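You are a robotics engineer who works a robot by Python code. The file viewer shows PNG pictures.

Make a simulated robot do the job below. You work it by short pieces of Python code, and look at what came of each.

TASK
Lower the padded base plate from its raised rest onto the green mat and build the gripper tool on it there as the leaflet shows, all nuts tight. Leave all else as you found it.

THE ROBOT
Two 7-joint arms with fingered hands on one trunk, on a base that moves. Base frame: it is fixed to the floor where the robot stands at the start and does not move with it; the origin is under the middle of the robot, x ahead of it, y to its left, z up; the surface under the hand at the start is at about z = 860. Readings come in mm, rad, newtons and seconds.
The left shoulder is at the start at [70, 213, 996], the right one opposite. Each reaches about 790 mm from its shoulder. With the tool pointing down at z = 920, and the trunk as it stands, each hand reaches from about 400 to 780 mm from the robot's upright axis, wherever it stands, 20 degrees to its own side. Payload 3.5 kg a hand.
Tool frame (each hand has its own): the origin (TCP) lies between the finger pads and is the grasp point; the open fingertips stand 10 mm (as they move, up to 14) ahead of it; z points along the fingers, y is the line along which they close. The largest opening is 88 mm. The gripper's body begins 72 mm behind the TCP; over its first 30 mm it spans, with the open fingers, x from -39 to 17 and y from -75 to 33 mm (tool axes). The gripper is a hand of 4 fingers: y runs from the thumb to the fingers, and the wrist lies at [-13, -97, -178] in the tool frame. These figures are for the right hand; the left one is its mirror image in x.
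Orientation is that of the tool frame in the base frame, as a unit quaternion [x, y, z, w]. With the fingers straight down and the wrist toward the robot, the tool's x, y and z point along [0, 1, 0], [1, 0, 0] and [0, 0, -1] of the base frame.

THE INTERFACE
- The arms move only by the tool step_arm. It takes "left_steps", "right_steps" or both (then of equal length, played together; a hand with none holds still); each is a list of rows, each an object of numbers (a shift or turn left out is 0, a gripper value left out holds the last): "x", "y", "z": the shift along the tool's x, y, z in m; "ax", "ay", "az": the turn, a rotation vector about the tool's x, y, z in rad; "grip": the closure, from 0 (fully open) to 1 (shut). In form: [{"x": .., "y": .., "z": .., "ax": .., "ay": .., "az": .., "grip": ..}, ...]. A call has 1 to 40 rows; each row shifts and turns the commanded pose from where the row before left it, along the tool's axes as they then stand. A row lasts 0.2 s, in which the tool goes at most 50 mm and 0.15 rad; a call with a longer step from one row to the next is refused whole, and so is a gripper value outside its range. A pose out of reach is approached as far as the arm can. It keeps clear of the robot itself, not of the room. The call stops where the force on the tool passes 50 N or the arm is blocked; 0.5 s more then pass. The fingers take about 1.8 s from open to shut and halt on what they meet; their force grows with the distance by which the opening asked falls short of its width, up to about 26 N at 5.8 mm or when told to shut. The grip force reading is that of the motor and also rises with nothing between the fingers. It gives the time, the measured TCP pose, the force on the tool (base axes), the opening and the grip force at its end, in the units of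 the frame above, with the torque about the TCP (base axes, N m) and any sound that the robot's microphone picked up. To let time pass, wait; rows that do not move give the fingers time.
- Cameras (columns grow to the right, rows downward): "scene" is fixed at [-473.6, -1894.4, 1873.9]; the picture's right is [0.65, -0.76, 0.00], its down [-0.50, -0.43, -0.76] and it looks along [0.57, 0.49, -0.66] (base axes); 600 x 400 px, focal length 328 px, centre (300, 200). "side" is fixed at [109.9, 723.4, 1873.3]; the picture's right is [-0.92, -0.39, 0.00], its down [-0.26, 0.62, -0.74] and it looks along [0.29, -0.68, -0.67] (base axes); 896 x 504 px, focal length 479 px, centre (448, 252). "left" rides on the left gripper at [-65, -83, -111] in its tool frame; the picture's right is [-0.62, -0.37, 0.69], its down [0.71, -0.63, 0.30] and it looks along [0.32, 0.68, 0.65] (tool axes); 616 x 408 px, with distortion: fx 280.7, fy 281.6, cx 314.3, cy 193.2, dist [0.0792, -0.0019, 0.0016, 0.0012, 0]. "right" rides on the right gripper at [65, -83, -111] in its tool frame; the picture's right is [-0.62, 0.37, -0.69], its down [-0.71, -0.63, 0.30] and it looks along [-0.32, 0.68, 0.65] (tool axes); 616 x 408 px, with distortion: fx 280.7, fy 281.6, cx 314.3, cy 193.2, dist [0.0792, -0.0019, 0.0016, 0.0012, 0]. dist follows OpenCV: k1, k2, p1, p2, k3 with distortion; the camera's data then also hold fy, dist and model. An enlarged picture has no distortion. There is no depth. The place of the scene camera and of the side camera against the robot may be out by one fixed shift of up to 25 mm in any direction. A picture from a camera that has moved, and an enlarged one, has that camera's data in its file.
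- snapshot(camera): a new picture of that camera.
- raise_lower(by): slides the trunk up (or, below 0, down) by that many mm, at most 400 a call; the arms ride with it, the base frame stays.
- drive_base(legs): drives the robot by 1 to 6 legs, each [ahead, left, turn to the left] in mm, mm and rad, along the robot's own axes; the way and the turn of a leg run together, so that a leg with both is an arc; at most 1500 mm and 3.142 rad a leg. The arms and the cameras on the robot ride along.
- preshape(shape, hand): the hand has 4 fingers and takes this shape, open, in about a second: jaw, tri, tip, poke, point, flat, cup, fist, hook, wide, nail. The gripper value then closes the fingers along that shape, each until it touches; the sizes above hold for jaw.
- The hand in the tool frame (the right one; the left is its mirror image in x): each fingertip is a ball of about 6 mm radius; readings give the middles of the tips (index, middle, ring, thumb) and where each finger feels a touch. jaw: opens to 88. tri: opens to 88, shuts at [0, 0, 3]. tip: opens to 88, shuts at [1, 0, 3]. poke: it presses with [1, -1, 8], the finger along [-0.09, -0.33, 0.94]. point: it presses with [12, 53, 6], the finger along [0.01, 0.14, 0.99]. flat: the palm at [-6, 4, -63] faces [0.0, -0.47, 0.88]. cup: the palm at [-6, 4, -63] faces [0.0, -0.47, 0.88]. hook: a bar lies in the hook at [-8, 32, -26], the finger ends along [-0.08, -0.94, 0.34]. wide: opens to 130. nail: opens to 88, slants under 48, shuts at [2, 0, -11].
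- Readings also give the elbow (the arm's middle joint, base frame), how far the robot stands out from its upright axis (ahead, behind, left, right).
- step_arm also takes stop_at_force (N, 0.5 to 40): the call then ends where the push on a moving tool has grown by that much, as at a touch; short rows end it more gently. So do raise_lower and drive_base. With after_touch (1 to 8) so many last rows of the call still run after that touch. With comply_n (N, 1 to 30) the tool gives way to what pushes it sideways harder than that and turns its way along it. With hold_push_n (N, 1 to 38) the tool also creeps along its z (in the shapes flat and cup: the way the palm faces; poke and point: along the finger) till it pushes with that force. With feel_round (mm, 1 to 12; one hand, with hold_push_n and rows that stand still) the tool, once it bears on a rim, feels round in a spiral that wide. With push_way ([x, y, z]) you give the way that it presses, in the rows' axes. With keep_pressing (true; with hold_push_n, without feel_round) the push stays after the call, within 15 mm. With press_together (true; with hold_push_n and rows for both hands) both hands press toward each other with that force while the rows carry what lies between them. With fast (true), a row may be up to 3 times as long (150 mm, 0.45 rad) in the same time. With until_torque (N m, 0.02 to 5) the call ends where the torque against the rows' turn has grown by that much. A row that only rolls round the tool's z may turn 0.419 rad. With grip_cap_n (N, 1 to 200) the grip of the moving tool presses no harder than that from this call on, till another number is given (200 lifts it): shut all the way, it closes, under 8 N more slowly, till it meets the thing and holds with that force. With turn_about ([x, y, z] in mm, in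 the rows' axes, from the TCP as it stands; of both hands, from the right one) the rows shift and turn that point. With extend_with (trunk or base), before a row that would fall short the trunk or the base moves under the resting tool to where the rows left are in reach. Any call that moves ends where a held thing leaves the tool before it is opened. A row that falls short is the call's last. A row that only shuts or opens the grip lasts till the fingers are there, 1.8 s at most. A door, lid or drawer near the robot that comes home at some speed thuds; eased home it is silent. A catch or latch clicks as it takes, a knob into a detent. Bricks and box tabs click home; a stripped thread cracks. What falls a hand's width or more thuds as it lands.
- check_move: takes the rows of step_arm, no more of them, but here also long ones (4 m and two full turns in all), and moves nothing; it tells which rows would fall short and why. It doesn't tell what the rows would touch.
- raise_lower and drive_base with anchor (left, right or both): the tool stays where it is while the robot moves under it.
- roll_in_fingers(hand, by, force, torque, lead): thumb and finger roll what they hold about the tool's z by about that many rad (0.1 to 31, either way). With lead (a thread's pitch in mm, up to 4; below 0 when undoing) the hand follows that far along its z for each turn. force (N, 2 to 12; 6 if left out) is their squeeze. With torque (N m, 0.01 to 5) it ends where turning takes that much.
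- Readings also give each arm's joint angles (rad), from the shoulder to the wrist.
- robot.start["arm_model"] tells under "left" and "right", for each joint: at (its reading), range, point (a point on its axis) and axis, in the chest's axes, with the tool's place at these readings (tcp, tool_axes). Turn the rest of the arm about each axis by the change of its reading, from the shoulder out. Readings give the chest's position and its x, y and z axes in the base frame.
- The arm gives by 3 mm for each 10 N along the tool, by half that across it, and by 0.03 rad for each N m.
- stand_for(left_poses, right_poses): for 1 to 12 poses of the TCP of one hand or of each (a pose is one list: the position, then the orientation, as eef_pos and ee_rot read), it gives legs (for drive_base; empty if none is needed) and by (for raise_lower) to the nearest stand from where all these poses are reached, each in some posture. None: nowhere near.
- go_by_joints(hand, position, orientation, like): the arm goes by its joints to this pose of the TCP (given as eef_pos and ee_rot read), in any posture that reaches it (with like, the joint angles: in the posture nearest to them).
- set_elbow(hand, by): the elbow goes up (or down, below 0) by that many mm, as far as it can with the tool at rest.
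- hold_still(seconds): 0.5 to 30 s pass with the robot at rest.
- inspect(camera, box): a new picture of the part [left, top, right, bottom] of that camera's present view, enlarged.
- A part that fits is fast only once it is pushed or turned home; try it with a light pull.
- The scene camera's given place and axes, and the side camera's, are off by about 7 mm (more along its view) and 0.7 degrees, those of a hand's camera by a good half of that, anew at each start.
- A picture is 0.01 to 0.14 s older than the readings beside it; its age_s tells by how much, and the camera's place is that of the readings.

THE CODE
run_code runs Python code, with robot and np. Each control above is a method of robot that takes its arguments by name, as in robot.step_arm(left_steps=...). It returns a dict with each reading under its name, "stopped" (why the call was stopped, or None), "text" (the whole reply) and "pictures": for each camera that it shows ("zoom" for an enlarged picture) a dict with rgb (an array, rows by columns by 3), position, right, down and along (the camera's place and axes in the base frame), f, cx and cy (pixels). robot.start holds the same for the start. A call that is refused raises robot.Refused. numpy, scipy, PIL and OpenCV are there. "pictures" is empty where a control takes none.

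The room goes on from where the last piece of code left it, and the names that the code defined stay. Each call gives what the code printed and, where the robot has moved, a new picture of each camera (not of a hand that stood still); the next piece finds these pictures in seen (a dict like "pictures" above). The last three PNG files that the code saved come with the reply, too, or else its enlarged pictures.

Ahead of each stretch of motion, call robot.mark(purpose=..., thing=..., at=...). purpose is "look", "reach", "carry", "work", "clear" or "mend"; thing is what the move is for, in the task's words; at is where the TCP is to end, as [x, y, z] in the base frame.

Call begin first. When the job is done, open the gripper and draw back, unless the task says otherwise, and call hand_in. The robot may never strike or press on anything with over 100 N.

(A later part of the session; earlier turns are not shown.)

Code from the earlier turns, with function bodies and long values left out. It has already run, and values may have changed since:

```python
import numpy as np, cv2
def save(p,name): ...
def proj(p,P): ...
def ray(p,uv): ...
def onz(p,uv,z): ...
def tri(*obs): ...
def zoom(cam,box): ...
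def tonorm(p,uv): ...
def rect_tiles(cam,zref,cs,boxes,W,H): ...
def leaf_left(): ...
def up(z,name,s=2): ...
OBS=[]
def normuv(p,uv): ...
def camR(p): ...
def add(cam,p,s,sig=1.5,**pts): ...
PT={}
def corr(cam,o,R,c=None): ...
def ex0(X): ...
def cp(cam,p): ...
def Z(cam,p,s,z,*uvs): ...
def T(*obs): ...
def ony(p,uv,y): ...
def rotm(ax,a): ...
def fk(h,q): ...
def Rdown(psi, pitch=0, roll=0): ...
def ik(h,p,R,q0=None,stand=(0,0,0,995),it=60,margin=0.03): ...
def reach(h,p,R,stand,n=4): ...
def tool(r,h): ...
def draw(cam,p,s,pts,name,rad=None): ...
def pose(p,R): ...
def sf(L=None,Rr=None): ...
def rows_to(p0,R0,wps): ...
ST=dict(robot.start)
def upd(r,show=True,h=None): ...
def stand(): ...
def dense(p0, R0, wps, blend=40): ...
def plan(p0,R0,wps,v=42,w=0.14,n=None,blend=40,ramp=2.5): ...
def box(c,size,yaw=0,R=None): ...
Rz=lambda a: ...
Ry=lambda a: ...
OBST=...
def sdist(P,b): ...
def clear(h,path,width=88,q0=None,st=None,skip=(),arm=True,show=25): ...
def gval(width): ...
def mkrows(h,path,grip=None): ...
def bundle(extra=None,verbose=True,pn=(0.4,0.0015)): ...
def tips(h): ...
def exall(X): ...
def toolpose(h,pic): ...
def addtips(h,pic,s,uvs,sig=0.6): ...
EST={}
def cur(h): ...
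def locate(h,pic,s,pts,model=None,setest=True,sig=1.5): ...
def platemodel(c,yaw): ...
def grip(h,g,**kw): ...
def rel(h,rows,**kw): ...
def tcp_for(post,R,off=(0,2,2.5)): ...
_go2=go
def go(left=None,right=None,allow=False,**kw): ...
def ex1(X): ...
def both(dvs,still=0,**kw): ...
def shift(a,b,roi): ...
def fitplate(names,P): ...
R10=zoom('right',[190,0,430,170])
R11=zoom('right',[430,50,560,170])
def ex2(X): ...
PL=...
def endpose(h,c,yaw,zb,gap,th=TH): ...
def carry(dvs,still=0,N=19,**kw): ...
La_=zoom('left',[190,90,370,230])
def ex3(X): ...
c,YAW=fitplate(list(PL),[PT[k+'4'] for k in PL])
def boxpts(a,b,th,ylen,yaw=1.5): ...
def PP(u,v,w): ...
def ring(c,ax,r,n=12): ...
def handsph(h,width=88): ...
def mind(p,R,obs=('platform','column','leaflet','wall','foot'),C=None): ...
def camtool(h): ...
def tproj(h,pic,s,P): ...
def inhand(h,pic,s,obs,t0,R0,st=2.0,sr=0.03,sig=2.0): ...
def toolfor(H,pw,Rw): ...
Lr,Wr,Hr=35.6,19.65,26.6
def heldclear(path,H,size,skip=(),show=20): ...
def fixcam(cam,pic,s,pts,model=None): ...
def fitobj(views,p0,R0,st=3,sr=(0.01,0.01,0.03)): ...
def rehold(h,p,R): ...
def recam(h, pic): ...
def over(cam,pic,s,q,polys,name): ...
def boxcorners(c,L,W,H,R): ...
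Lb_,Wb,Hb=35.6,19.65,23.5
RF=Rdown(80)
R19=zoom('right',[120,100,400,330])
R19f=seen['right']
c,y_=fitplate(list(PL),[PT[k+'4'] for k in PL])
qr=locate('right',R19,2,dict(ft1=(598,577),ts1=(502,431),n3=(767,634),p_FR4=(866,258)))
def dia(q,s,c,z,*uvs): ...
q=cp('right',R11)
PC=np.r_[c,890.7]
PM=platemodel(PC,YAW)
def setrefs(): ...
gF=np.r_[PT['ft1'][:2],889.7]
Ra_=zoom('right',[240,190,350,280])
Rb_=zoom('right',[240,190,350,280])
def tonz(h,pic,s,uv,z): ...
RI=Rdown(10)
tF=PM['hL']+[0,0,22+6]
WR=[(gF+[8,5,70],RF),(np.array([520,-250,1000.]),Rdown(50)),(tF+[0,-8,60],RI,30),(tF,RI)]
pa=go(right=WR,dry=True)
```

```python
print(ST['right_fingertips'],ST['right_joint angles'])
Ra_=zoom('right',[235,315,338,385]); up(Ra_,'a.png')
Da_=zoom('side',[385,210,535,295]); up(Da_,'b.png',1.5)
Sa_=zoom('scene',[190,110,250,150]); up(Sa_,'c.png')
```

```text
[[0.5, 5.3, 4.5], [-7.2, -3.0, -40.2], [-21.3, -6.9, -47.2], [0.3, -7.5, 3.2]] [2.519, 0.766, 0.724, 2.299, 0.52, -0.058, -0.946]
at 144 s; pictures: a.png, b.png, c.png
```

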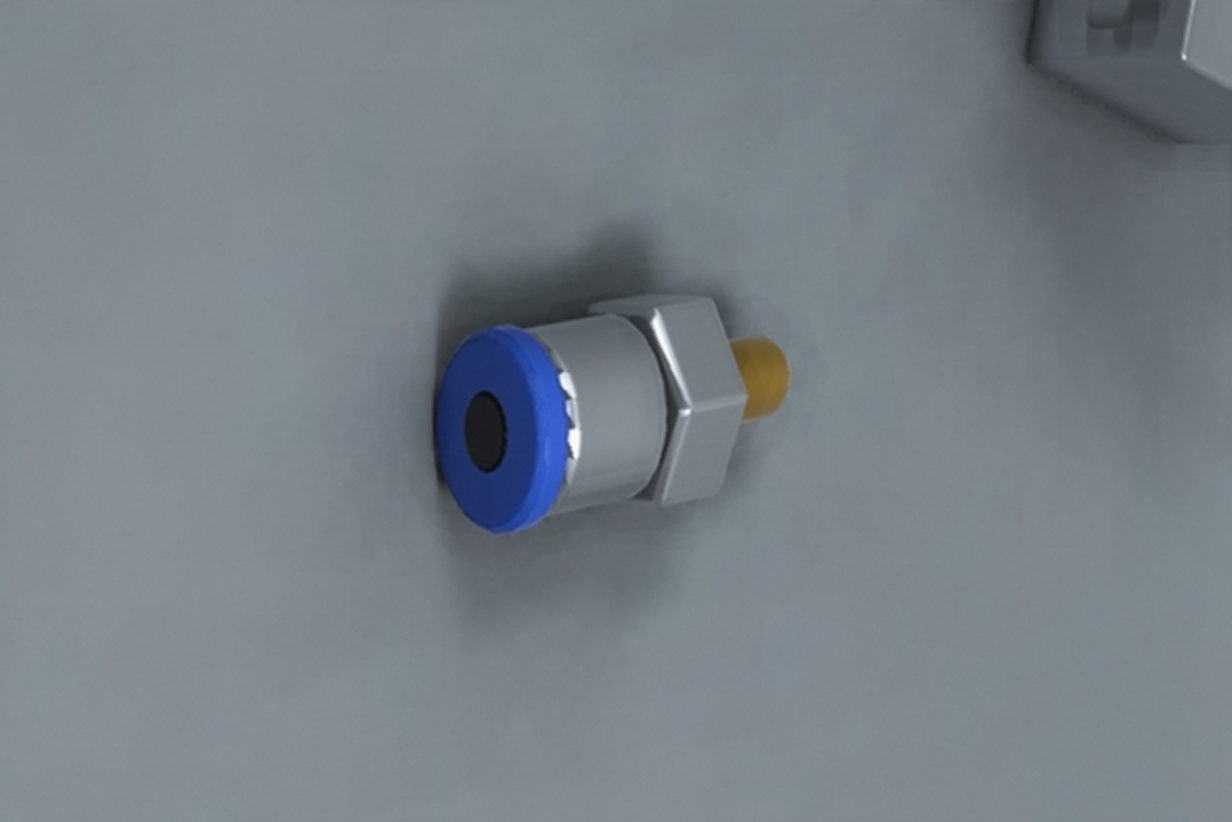

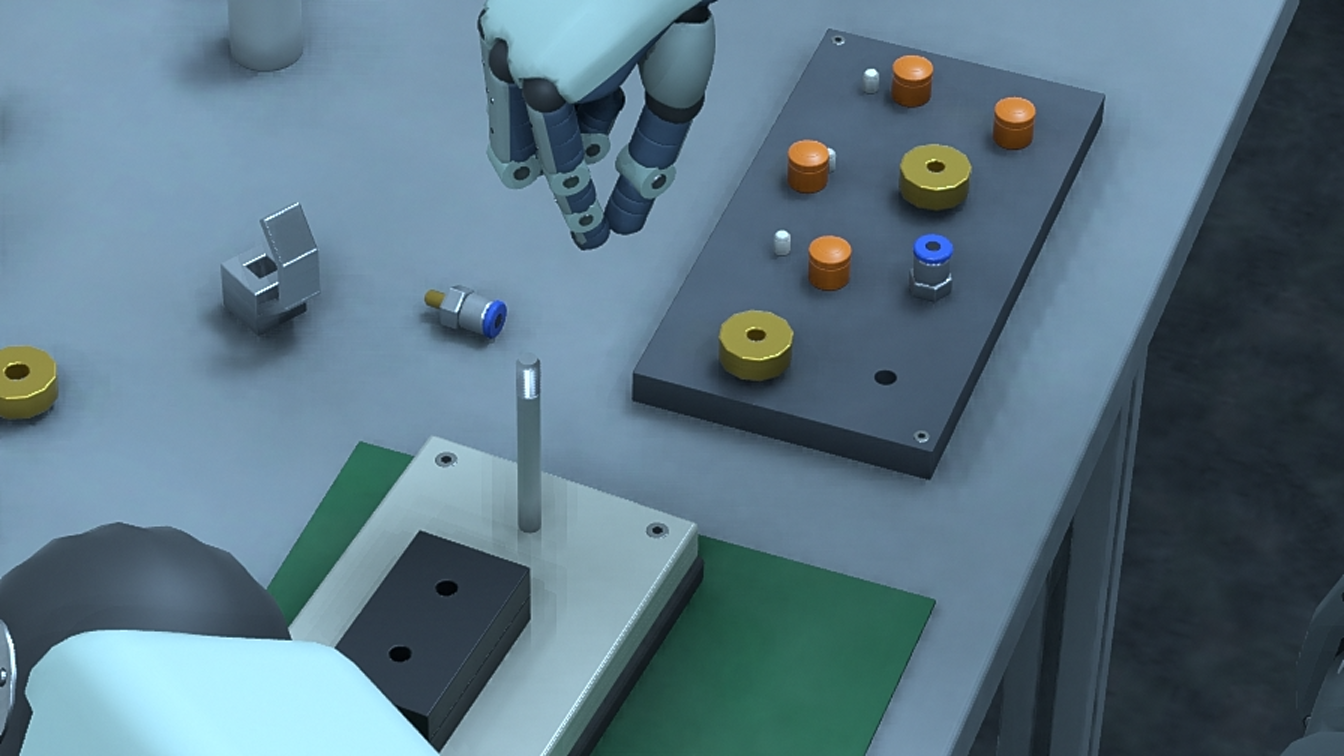

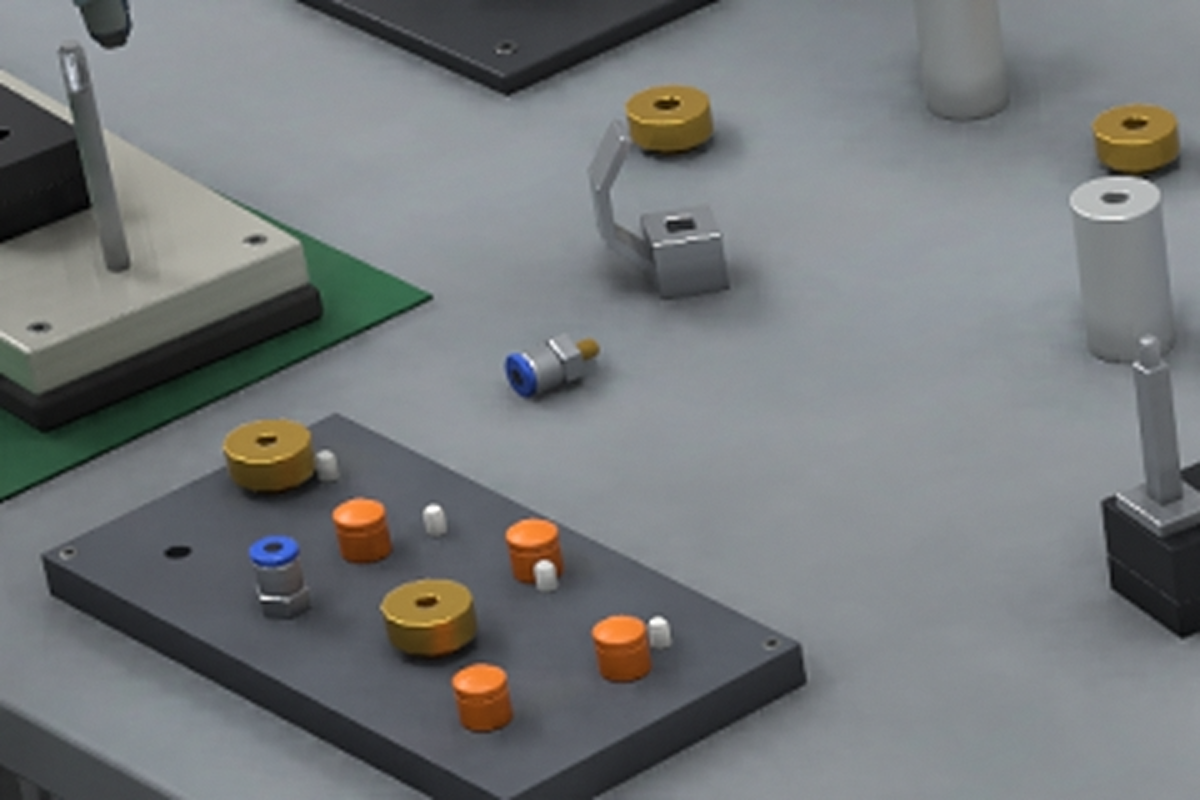

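```python
Ra1,Da1,Sa1=Ra_,Da_,Sa_
qd=fixcam('side',Da1,1.5,dict(p_FR=(657,530),p_BR=(446,459),ts1=(921,436),n3=(756,334),ft2=(933,246),hR=(446,588),hL=(400,653)))
qs=fixcam('scene',Sa1,2,dict(p_FR=(39,327),p_BR=(256,240),ts1=(68,553),n3=(266,440),ft2=(274,547),f_FR=(506,48)))
qr=cp('right',Ra1)
A,e=tri((qd,np.array((499,319))/1.5),(qs,np.array((517,374))/2),(qr,np.array((485,431))/2)); print(A,e)
B,e=tri((qd,np.array((428,298))/1.5),(qs,np.array((595,347))/2),(qr,np.array((772,374))/2)); print(B,e,np.linalg.norm(B-A))
print(onz(qd,np.array((499,319))/1.5,868.5),onz(qs,np.array((517,374))/2,868.5),onz(qr,np.array((485,431))/2,868.5))
ax=(B-A)/np.linalg.norm(B-A); print(ax,np.degrees(np.arctan2(ax[1],ax[0])))
print('hex corner',onz(qr,np.array((684,411))/2,875.5),onz(qr,np.array((745,396))/2,875.5),onz(qr,np.array((655,308))/2,875.5),onz(qr,np.array((710,297))/2,875.5))
```

```text
side offset px [ 0.9 -0.8] spread [[1.0, 0.0], [-0.0, -0.0], [-1.0, 2.0], [1.0, 0.0], [0.0, 1.0], [-1.0, -1.0], [-0.0, -2.0]]
scene offset px [-0.2  0.2] spread [[0.0, -1.0], [2.0, -1.0], [-1.0, 1.0], [-2.0, -0.0], [-0.0, -1.0], [1.0, 1.0]]
[ 585.5 -315.9  868.3] [np.float64(0.2), np.float64(1.0), np.float64(1.1)]
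[ 614.4 -318.   866.9] [np.float64(0.3), np.float64(0.6), np.float64(0.3)] 29.00999827645632
[ 585.46284906 -315.97226398  868.5       ] [ 586.66976522 -315.61356589  868.5       ] [ 584.17686039 -315.28042389  868.5       ]
[ 0.99620826 -0.07238884 -0.04825922] -4.156056601276474
hex corner [ 597.74295357 -316.51689449  875.5       ] [ 603.88640968 -316.80006083  875.5       ] [ 595.79842552 -308.94800952  875.5       ] [ 601.29927734 -309.27104179  875.5       ]
at 144 s; pictures: none, as the robot has not moved
```

```python
A=np.array([584.8,-315.7,868.6]); axf=Rz(-4)@np.array([1.,0,0]); G=A+7.5*axf
RG=Rdown(86,0,-33); BM=np.array([0.3,-0.4,2.4]); tG=G+[0,0,0.2]-RG@BM
# object frame: z = stem->collar (up when upright)
zo=-axf; yo=RG[:,1]; Ro=np.array([np.cross(yo,zo),yo,zo]).T
HF=(RG.T@(A+19.5*axf-tG),RG.T@Ro)
tI,RI=toolfor(HF,PM['hL']+[0,0,9+5],Rz(60-90)); print(tI,RI.round(2),np.degrees(np.arctan2(RI[1,1],RI[0,1])))
OBST['trayparts']=box((480,-405,882),(90,190,26),0); OBST['h1']=box((663,-290,888),(40,40,54),0)
_hs=handsph
def handsph(h,width=88):
    C,r,n=_hs(h,width)
    if ST[h+'_shape'] in('tip','nail','tri'):
        keep=[i for i in range(len(n)) if n[i] not in('tip','finger')]; w=width/2+6; S=[]
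        xs=(0,) if ST[h+'_shape']!='tri' else (7,-7)
        for x in xs: S+=[((x,w,2.5),6.3,'tip'),((x+1,w*.75+11,-12),8,'finger'),((x+3,w*.45+21,-31),9,'finger'),((x+5,w*.2+20,-52),9,'finger')]
        for x in ((-8,-22) if len(xs)==1 else (-22,)): S+=[((x,-3,-38),7,'curl'),((x,8,-30),8,'curl'),((x-2,24,-32),9,'curl'),((x*1.25,22,-55),9,'curl')]
        S+=[((0,-w,2),7,'tip')]
        m=np.array([-1,1,1]) if h=='left' else np.ones(3)
        C=np.vstack([C[keep],np.array([s[0] for s in S])*m]); r=np.r_[r[keep],[s[1] for s in S]]; n=[n[i] for i in keep]+[s[2] for s in S]
    return C,r,n
EST.pop('right',None)
WR=[(tG+[-12,0,80],Rdown(80,0,-25)),(tG+[0,0,24],RG)]
pa=go(right=WR,dry=True); q=clear('right',pa['right'],24); q=clear('right',[(tG,RG)],24,q0=q)
W2=[(tG+[5,5,30],Rdown(86,0,-22)),(np.array([612,-240,905.]),Rdown(80,0,10)),(np.array([600,-150,925.]),Rdown(68,0,42)),(tI+[22,-3,8],RI),(tI,RI)]
p2=plan(tG,RG,W2,v=14,w=0.08); print(len(p2)); q=clear('right',p2,12,q0=q); heldclear(p2,(HF[0]-9*HF[1][:,2],HF[1]),(14,14,28)); print(q.round(2))
clear('right',[(tI-[0,0,14],RI)],18,q0=q)
```

```text
[ 531.14898575 -114.22538918  941.25553251] [[-0.47  0.5  -0.73]
 [ 0.27  0.87  0.42]
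 [ 0.84 -0.   -0.54]] 60.00000000000001
9 rows; ['every row is in reach']
right ikerr 0.3 {}
right ikerr 0.0 {'table': (1, 'tip', 0), 'trayparts': (20, 'cam', 0)}
25
right ikerr 0.1 {'table': (6, 'tip', 0), 'h1': (18, 'curl', 7), 'black': (19, 'tip', 24)}
held {'table': (4, 0), 'plate': (16, 17), 'h1': (16, 6), 'black': (5, 24)}
[ 1.58  0.57  1.25  1.53  0.34 -0.81 -0.86]
right ikerr 0.3 {'red': (21, 'finger', 0), 'black': (5, 'tip', 0)}
at 144 s; pictures: scene, side
```

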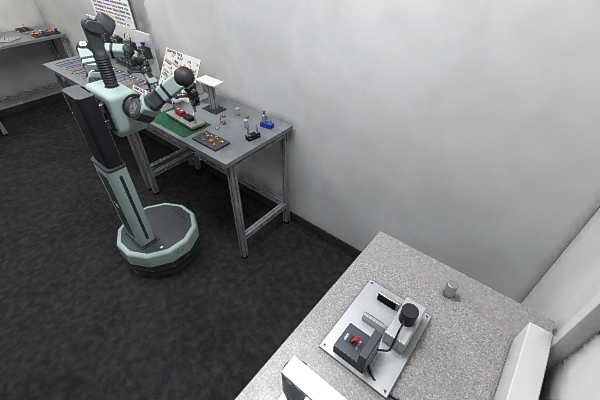

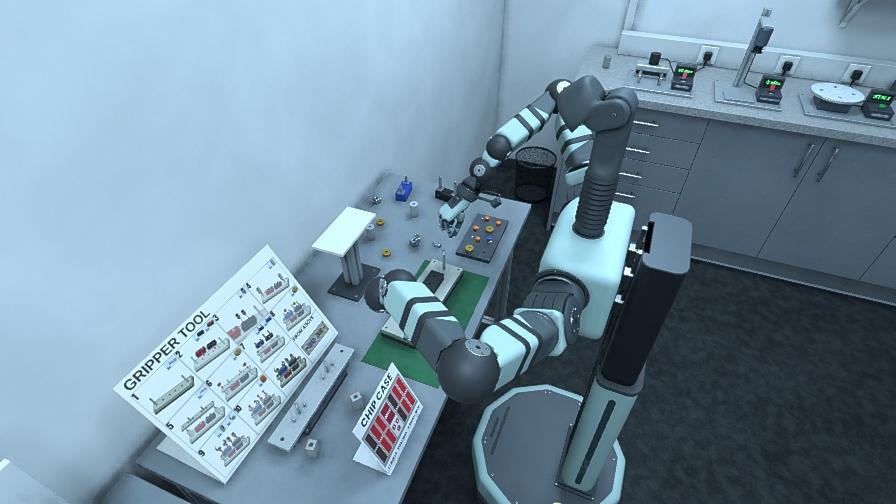

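```python
robot.mark(purpose='mend',thing='fitting',at=tG.tolist())
r=go(right=WR,v=35,gr=gval(26)); print(ST['right_fingertips'])
Ra_=zoom('right',[210,170,350,300]); up(Ra_,'a.png')
Da_=zoom('side',[385,210,535,295]); up(Da_,'b.png',1.5)
```

```text
t=146.1 stopped=None
  right p=[ 590.6 -313.2  896.2] psi=85.6 zdir=[ 0.538 -0.042 -0.842] F=[-0.4, 0.8, 0.3] M=[0.0, 0.0, 0.02] w=25.7 gf=0.0
  > right joints allow a turn about the tool's z of: [1.222, -1.745]
[[-0.1, 19.0, 3.2], [-7.2, -3.0, -40.2], [-21.3, -6.9, -47.2], [-0.2, -18.9, 1.7]]
at 146 s; pictures: scene, right, side, a.png, b.png
```

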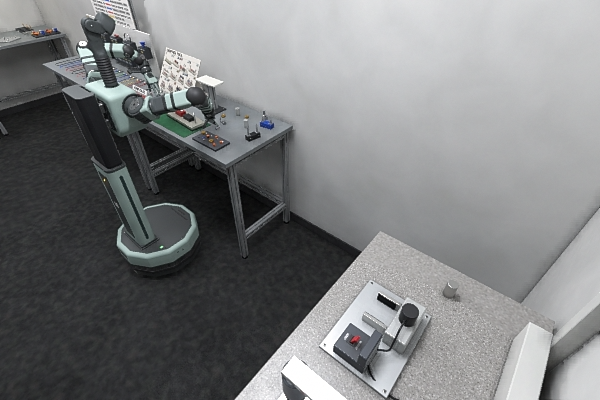

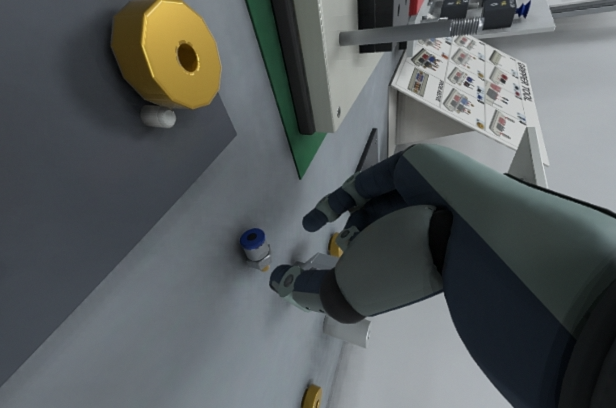

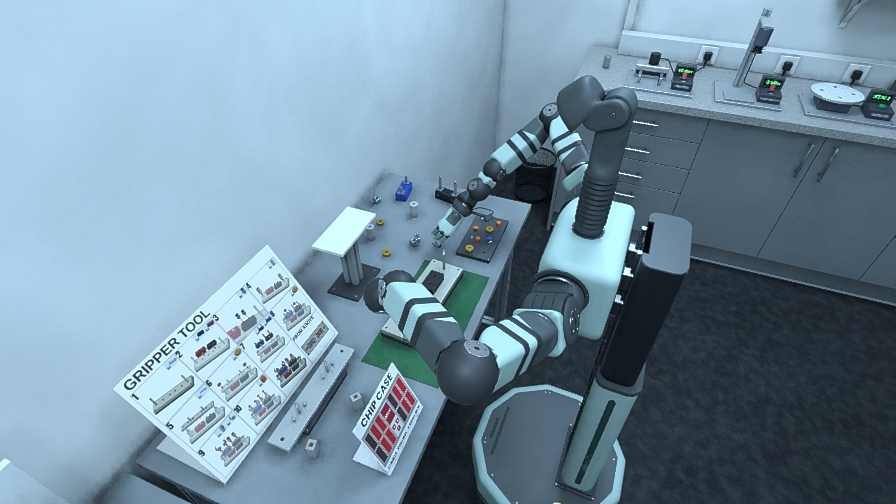

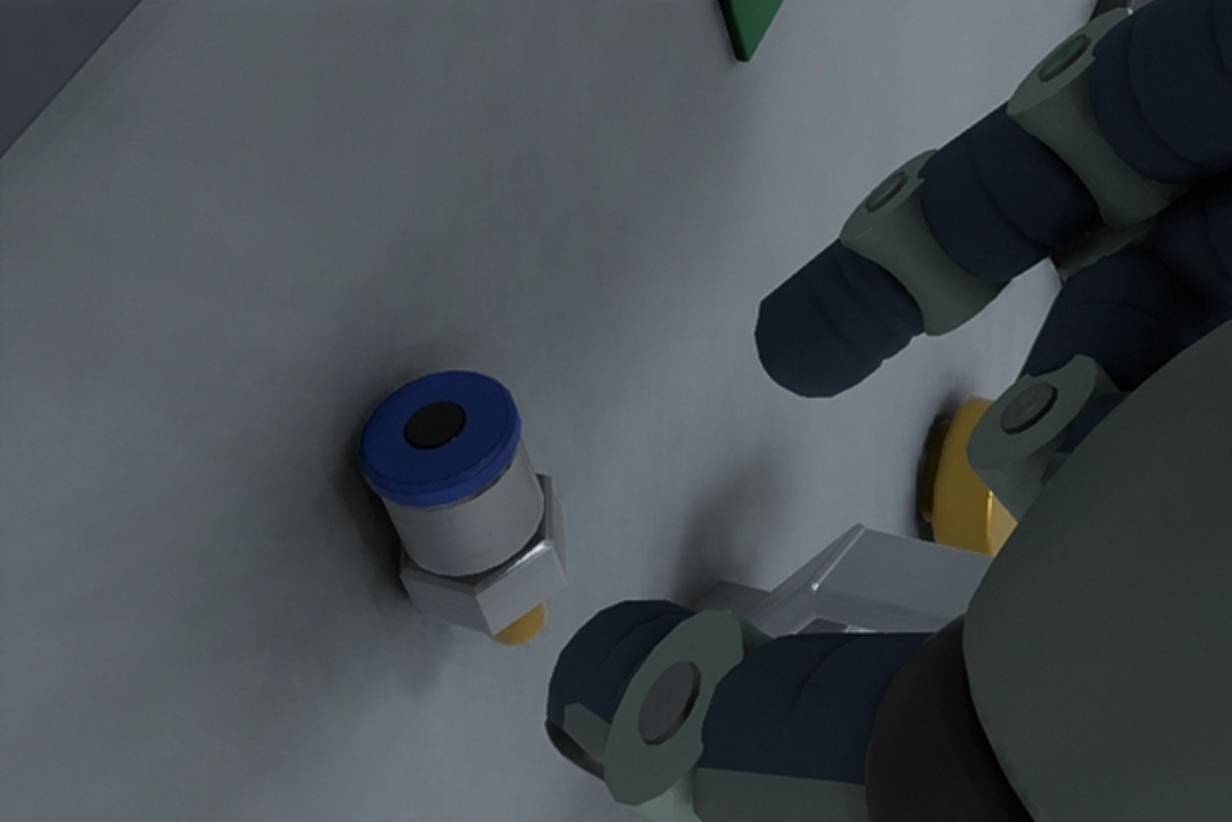

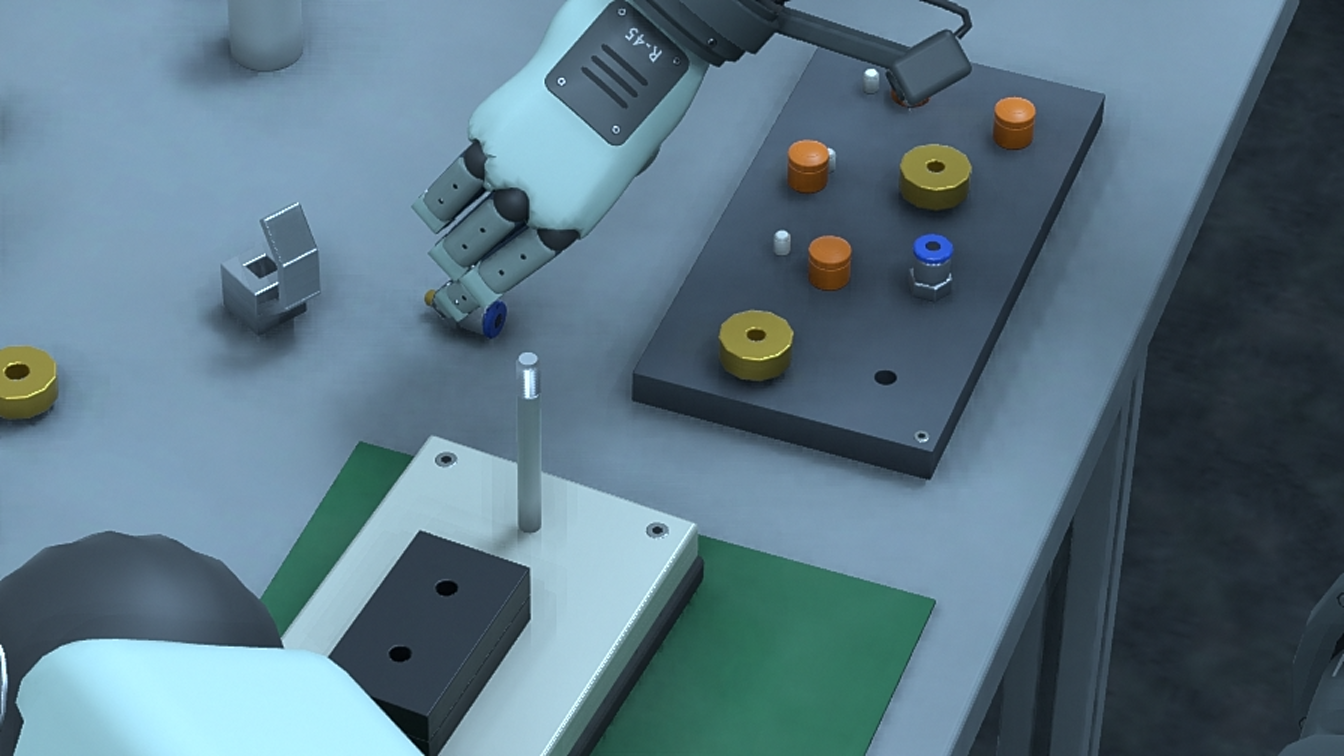

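```python
import inspect as _i
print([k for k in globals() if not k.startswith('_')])
up(Ra_,'a.png')
pic=robot.snapshot(camera='right')['pictures']['right']; up(pic,'b.png')
pic2=robot.snapshot(camera='side')['pictures']['side']; up(pic2,'c.png',1.5)
print(PT.keys()); print(EST, ST['right_eef_pos'], ST['right_fingertips'])
print(axf, A if 'A' in globals() else None)
```

```text
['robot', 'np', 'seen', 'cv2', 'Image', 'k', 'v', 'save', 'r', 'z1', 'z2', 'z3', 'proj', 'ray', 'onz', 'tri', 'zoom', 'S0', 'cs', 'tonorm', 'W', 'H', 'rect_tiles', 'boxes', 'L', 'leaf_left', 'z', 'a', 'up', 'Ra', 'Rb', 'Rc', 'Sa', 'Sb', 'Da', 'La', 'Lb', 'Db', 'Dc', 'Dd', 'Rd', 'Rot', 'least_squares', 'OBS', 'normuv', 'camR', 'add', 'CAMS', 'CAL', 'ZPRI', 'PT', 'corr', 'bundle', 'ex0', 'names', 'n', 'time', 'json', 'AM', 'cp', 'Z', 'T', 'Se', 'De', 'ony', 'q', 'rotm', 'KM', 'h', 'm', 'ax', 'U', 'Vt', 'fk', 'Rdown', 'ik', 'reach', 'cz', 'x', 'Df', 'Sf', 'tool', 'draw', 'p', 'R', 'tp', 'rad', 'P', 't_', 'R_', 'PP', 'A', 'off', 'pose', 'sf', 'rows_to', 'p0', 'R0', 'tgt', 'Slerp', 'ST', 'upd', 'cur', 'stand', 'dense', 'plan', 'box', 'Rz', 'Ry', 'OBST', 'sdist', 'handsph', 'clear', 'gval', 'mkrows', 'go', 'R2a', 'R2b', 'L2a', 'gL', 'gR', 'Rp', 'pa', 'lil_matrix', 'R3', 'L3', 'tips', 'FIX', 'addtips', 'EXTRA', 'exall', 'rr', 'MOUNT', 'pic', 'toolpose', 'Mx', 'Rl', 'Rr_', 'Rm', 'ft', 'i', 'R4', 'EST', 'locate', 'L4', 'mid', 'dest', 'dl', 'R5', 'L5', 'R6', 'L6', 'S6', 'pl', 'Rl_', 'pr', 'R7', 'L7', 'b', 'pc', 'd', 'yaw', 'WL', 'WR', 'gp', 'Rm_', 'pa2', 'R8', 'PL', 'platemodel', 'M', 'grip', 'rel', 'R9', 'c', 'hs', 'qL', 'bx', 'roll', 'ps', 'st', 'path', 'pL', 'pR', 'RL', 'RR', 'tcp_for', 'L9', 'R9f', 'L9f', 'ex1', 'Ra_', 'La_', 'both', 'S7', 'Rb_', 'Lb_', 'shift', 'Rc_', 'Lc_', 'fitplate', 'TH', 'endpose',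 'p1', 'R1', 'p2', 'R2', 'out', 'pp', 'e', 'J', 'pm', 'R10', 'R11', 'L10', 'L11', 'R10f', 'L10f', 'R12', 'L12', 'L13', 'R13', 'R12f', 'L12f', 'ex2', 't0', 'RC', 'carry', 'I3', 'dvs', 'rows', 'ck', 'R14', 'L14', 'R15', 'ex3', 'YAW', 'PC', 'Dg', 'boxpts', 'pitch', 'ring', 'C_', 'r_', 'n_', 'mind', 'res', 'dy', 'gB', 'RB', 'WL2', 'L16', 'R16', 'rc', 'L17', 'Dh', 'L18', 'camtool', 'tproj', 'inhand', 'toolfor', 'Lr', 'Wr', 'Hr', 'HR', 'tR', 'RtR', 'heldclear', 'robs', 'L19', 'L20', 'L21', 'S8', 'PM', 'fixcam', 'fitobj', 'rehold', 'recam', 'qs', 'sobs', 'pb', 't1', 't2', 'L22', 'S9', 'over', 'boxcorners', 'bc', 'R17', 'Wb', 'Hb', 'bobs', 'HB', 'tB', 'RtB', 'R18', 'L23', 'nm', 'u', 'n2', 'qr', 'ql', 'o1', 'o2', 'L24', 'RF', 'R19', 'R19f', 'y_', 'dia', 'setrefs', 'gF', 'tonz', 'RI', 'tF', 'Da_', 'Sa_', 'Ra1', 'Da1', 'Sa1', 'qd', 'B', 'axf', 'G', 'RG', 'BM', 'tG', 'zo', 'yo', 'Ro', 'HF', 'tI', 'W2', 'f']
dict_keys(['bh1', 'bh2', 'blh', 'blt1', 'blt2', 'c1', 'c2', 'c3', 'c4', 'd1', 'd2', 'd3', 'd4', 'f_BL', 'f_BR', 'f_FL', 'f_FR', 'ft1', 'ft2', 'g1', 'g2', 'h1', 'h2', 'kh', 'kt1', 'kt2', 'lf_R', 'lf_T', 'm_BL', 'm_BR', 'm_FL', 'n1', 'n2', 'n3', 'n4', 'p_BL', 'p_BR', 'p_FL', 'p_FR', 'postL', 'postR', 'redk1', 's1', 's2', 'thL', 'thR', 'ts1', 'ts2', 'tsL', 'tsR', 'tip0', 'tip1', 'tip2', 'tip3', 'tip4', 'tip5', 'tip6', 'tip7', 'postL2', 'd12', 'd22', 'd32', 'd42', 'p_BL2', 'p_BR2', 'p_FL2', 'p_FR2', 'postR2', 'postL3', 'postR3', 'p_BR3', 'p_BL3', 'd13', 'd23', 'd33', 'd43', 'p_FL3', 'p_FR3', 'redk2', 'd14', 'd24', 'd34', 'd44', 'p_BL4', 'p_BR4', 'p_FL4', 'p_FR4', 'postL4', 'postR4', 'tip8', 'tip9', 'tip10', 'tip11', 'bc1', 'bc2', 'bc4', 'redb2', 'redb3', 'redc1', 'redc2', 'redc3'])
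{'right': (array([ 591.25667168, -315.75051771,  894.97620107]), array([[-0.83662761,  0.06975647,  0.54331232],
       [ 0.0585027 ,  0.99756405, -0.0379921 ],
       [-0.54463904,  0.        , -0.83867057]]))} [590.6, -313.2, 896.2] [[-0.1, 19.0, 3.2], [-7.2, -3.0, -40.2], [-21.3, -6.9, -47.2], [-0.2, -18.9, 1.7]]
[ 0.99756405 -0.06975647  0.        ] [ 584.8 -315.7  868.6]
at 146 s; pictures: a.png, b.png, c.png
```

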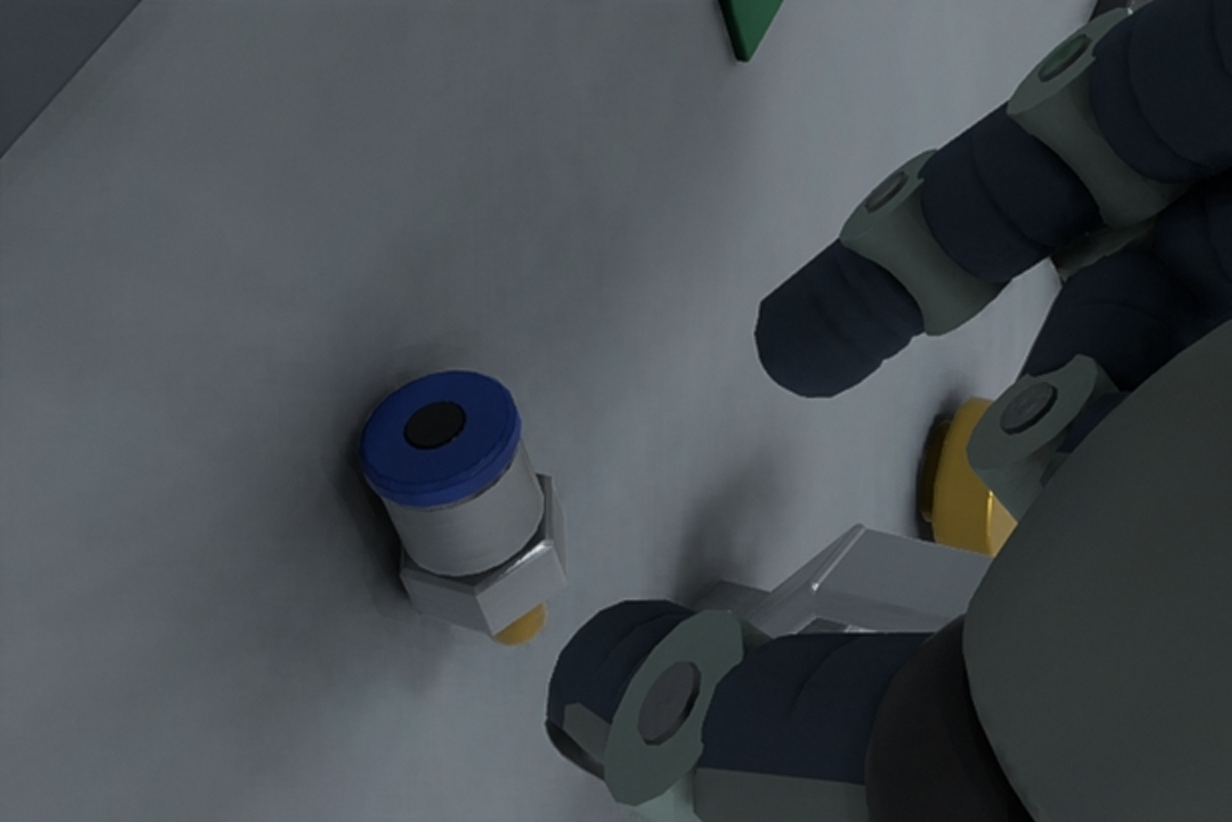

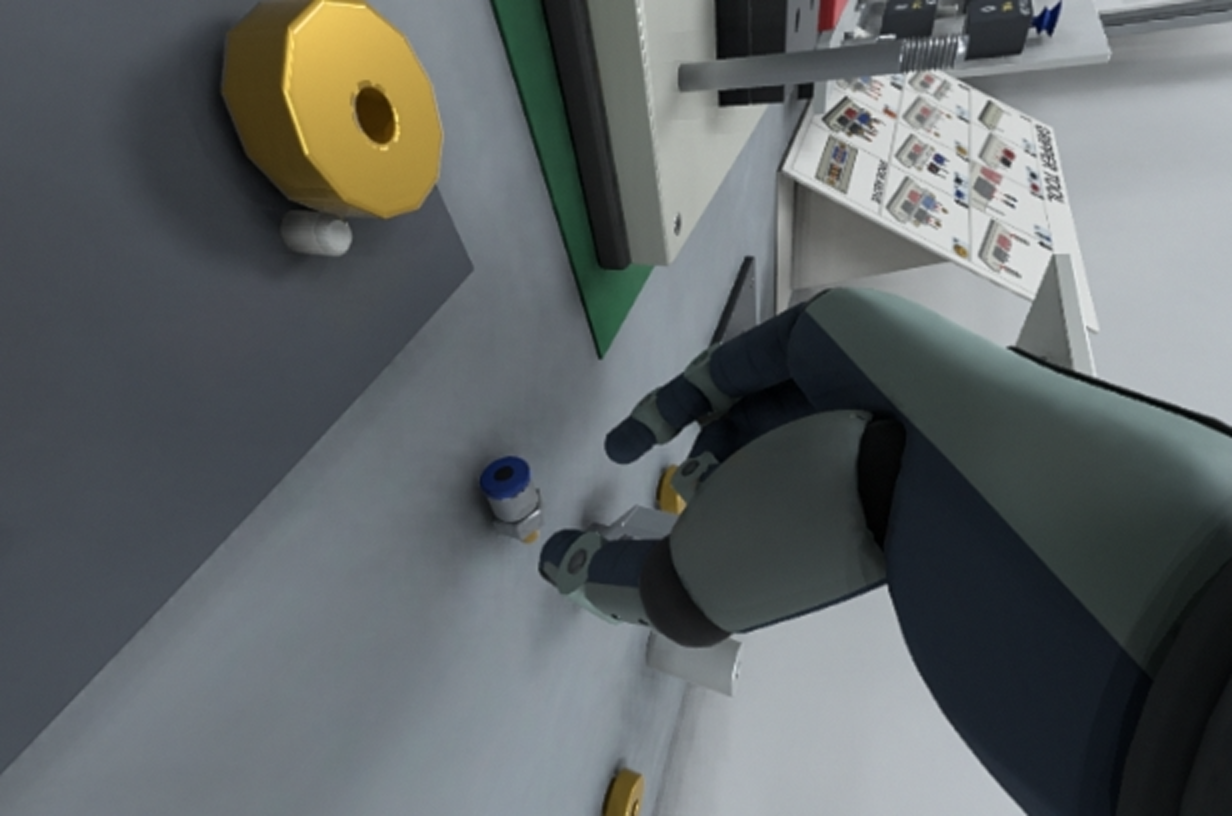

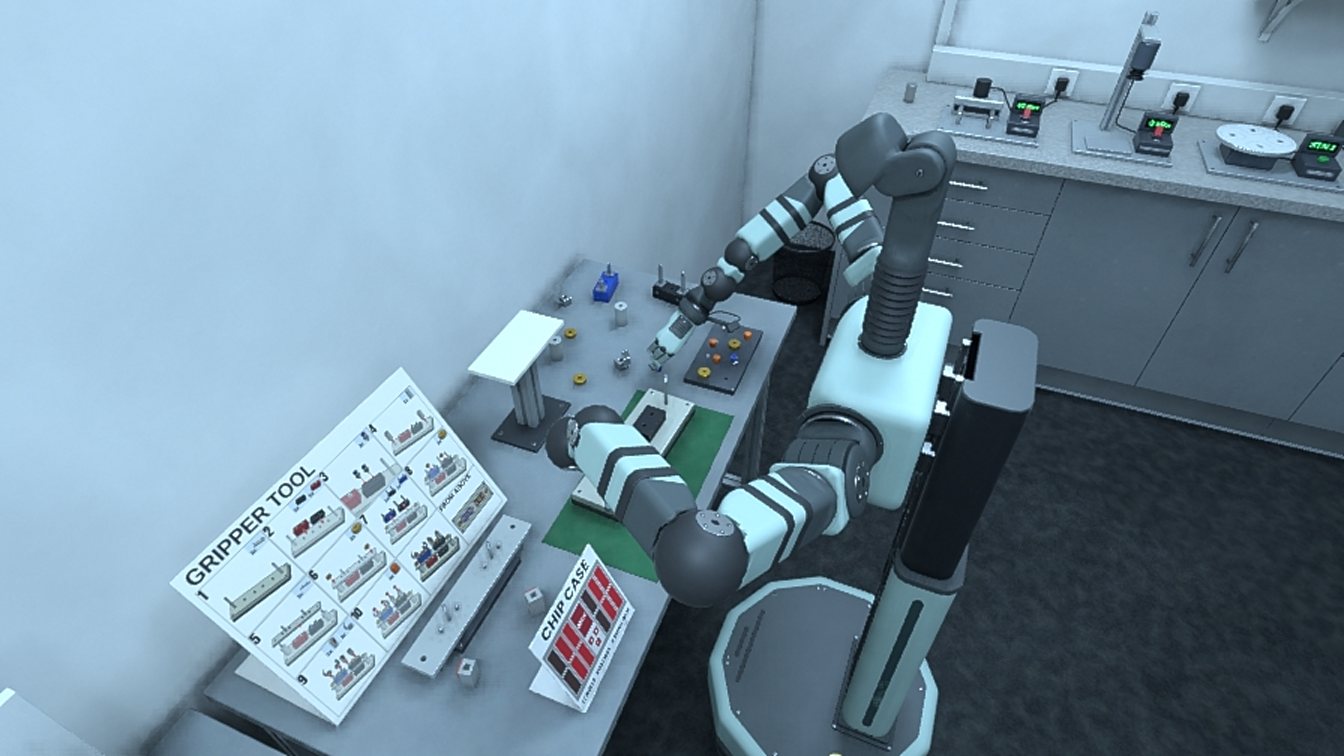

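```python
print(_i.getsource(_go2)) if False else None
MM=dict(PT); MM.update(PM)
zA=zoom('right',[230,0,500,180]); up(zA,'a.png')
zB=zoom('right',[100,0,310,140]); up(zB,'b.png')
q=cp('right',pic)
for nme in ['n3','m_BR','p_BR','postR','hR']:
    print(nme,(proj(q,MM[nme])*2).round(0), (proj(cp('right',zA),MM[nme])*2).round(0),(proj(cp('right',zB),MM[nme])*2).round(0))
print(HF, BM, G)
```

```text
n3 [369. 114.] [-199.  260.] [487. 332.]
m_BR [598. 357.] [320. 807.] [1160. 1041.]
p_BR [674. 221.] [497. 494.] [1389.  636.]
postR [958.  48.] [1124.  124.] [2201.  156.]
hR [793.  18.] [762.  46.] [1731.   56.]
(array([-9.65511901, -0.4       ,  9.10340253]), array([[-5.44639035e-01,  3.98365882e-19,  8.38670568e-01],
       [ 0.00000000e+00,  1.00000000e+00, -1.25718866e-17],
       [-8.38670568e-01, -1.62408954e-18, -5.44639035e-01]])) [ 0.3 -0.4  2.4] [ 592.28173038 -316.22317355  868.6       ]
at 146 s; pictures: a.png, b.png
```

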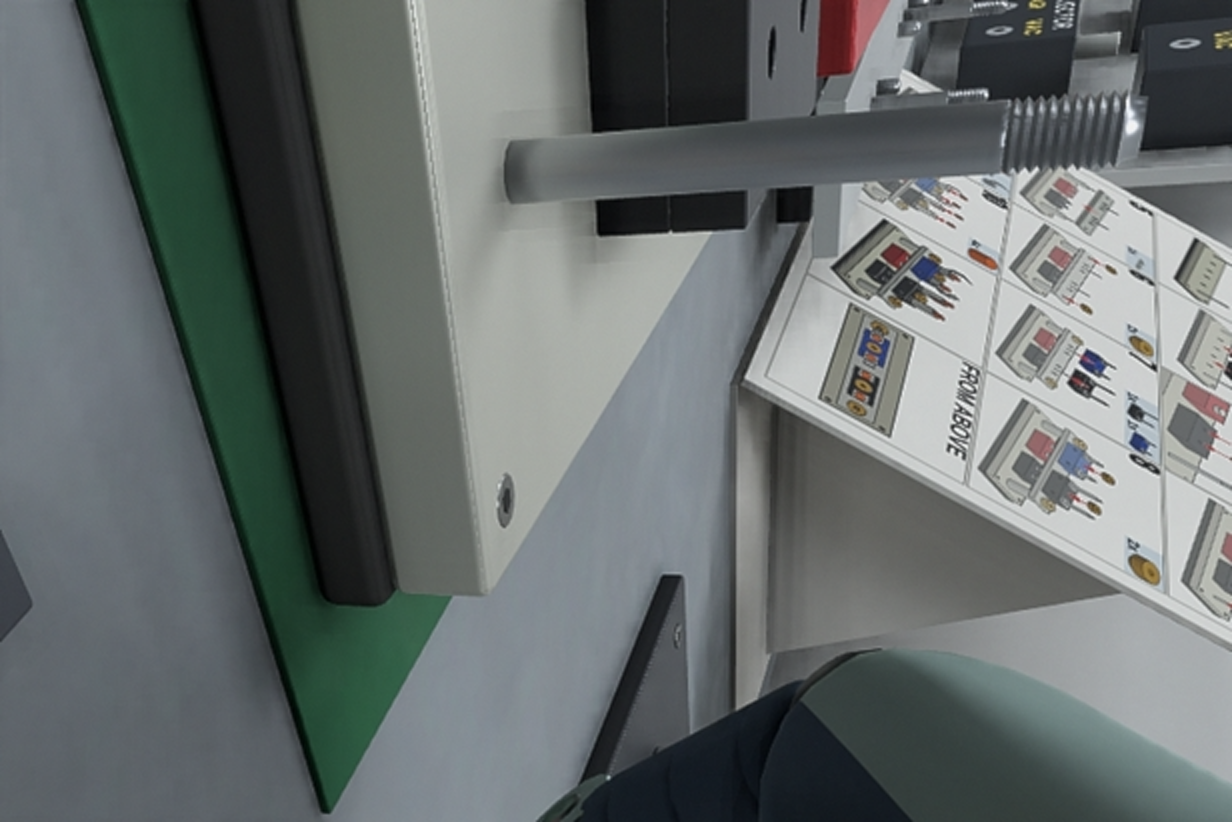

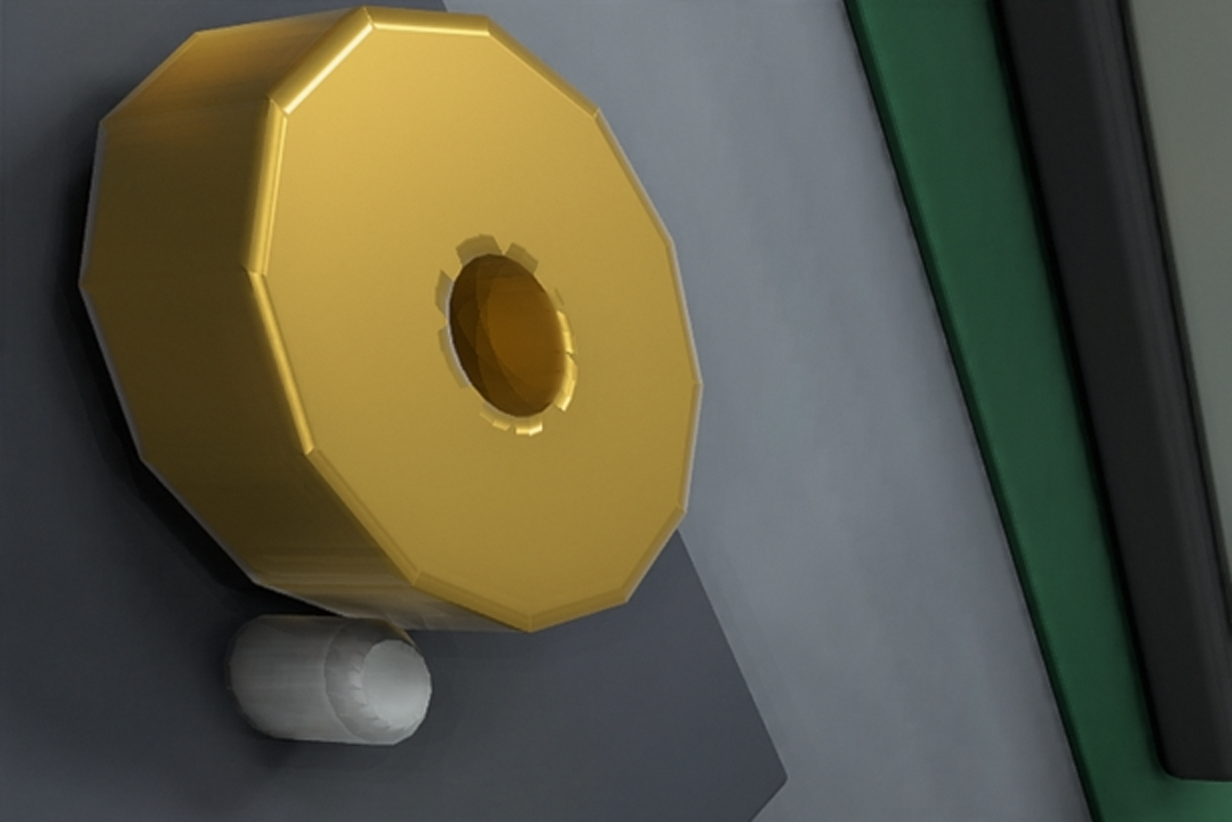

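```python
def conv(pa,uv,pb,s=2):
    # pixel of zoom pa -> pixel of zoom pb (same camera place)
    d=camR(pa)@np.r_[normuv(pa,np.array(uv)/s),1]; q=camR(pb).T@d
    return tuple((q[:2]/q[2]*pb['f']+[pb['cx'],pb['cy']])*s)
qq=locate('right',zA,2,{'p_BR':(506,500),'m_BR':(329,811),'postR':(1143,123),'hR':(772,52),'n3':conv(zB,(508,335),zA)},model=MM)
qf=recam('right',Ra_)
print('collar face',onz(qf,np.array([435,424])/2,868.4).round(1))
# model overlay: collar ring, hex, stem tip
A2=onz(qf,np.array([435,424])/2,868.4)
ey=np.cross([0,0,1],axf); ez=np.array([0,0,1.])
pts=[]
for s_,r_ in [(0,6.7),(13,6.25),(28.5,3)]:
    pts.append(np.array([A2+axf*s_+ez*(0.015*s_)+r_*(ey*np.cos(t)+ez*np.sin(t)) for t in np.linspace(0,2*np.pi,24,endpoint=False)]))
pt,Rt=cur('right')
tipsw=pt+np.array(ST['right_fingertips'])@Rt.T
over('right',Ra_,2,qf,pts+[tipsw],'a.png')
print(tipsw.round(1))
```

```text
right shift [ 0.3  0.5 -1.7] [0.02 0.07 0.13] res 2.2 tool [ 590.7 -311.6  895.8] reading [590.6, -313.2, 896.2]
collar face [ 584.8 -316.6  868.4]
[[ 593.9 -292.8  893.2]
 [ 574.8 -313.5  933.5]
 [ 582.6 -318.   947. ]
 [ 590.4 -330.5  894.4]]
at 146 s; pictures: a.png
```

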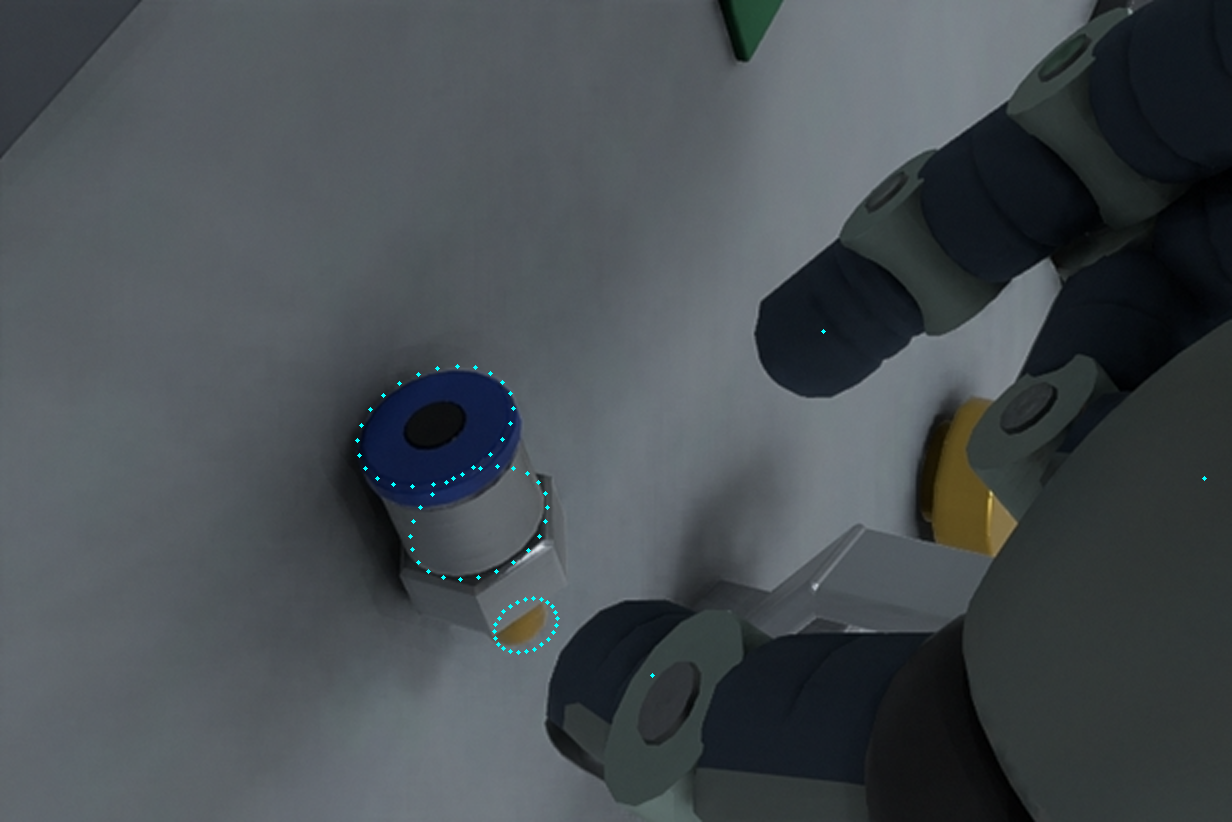

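```python
tG2=tG+np.array([0,-0.9,0])
robot.mark(purpose='mend',thing='fallen fitting',at=[float(x) for x in tG2])
r=go(right=[(tG2+[0,0,12],RG,6),(tG2,RG)],v=8,stop_at_force=4,allow=True)
Ra_=zoom('right',[200,180,400,313]); up(Ra_,'a.png')
print(ST['right_fingertips'])
```

```text
t=147.8 stopped=None
  right p=[ 593.3 -318.1  871.1] psi=86.1 zdir=[ 0.544 -0.041 -0.838] F=[0.0, 1.0, 0.3] M=[-0.01, 0.05, 0.01] w=25.7 gf=0.1
  > right joints allow a turn about the tool's z of: [1.396, -1.745]
[[-0.1, 19.0, 3.2], [-7.2, -3.0, -40.2], [-21.3, -6.9, -47.2], [-0.2, -18.9, 1.7]]
at 148 s; pictures: scene, right, side, a.png
```

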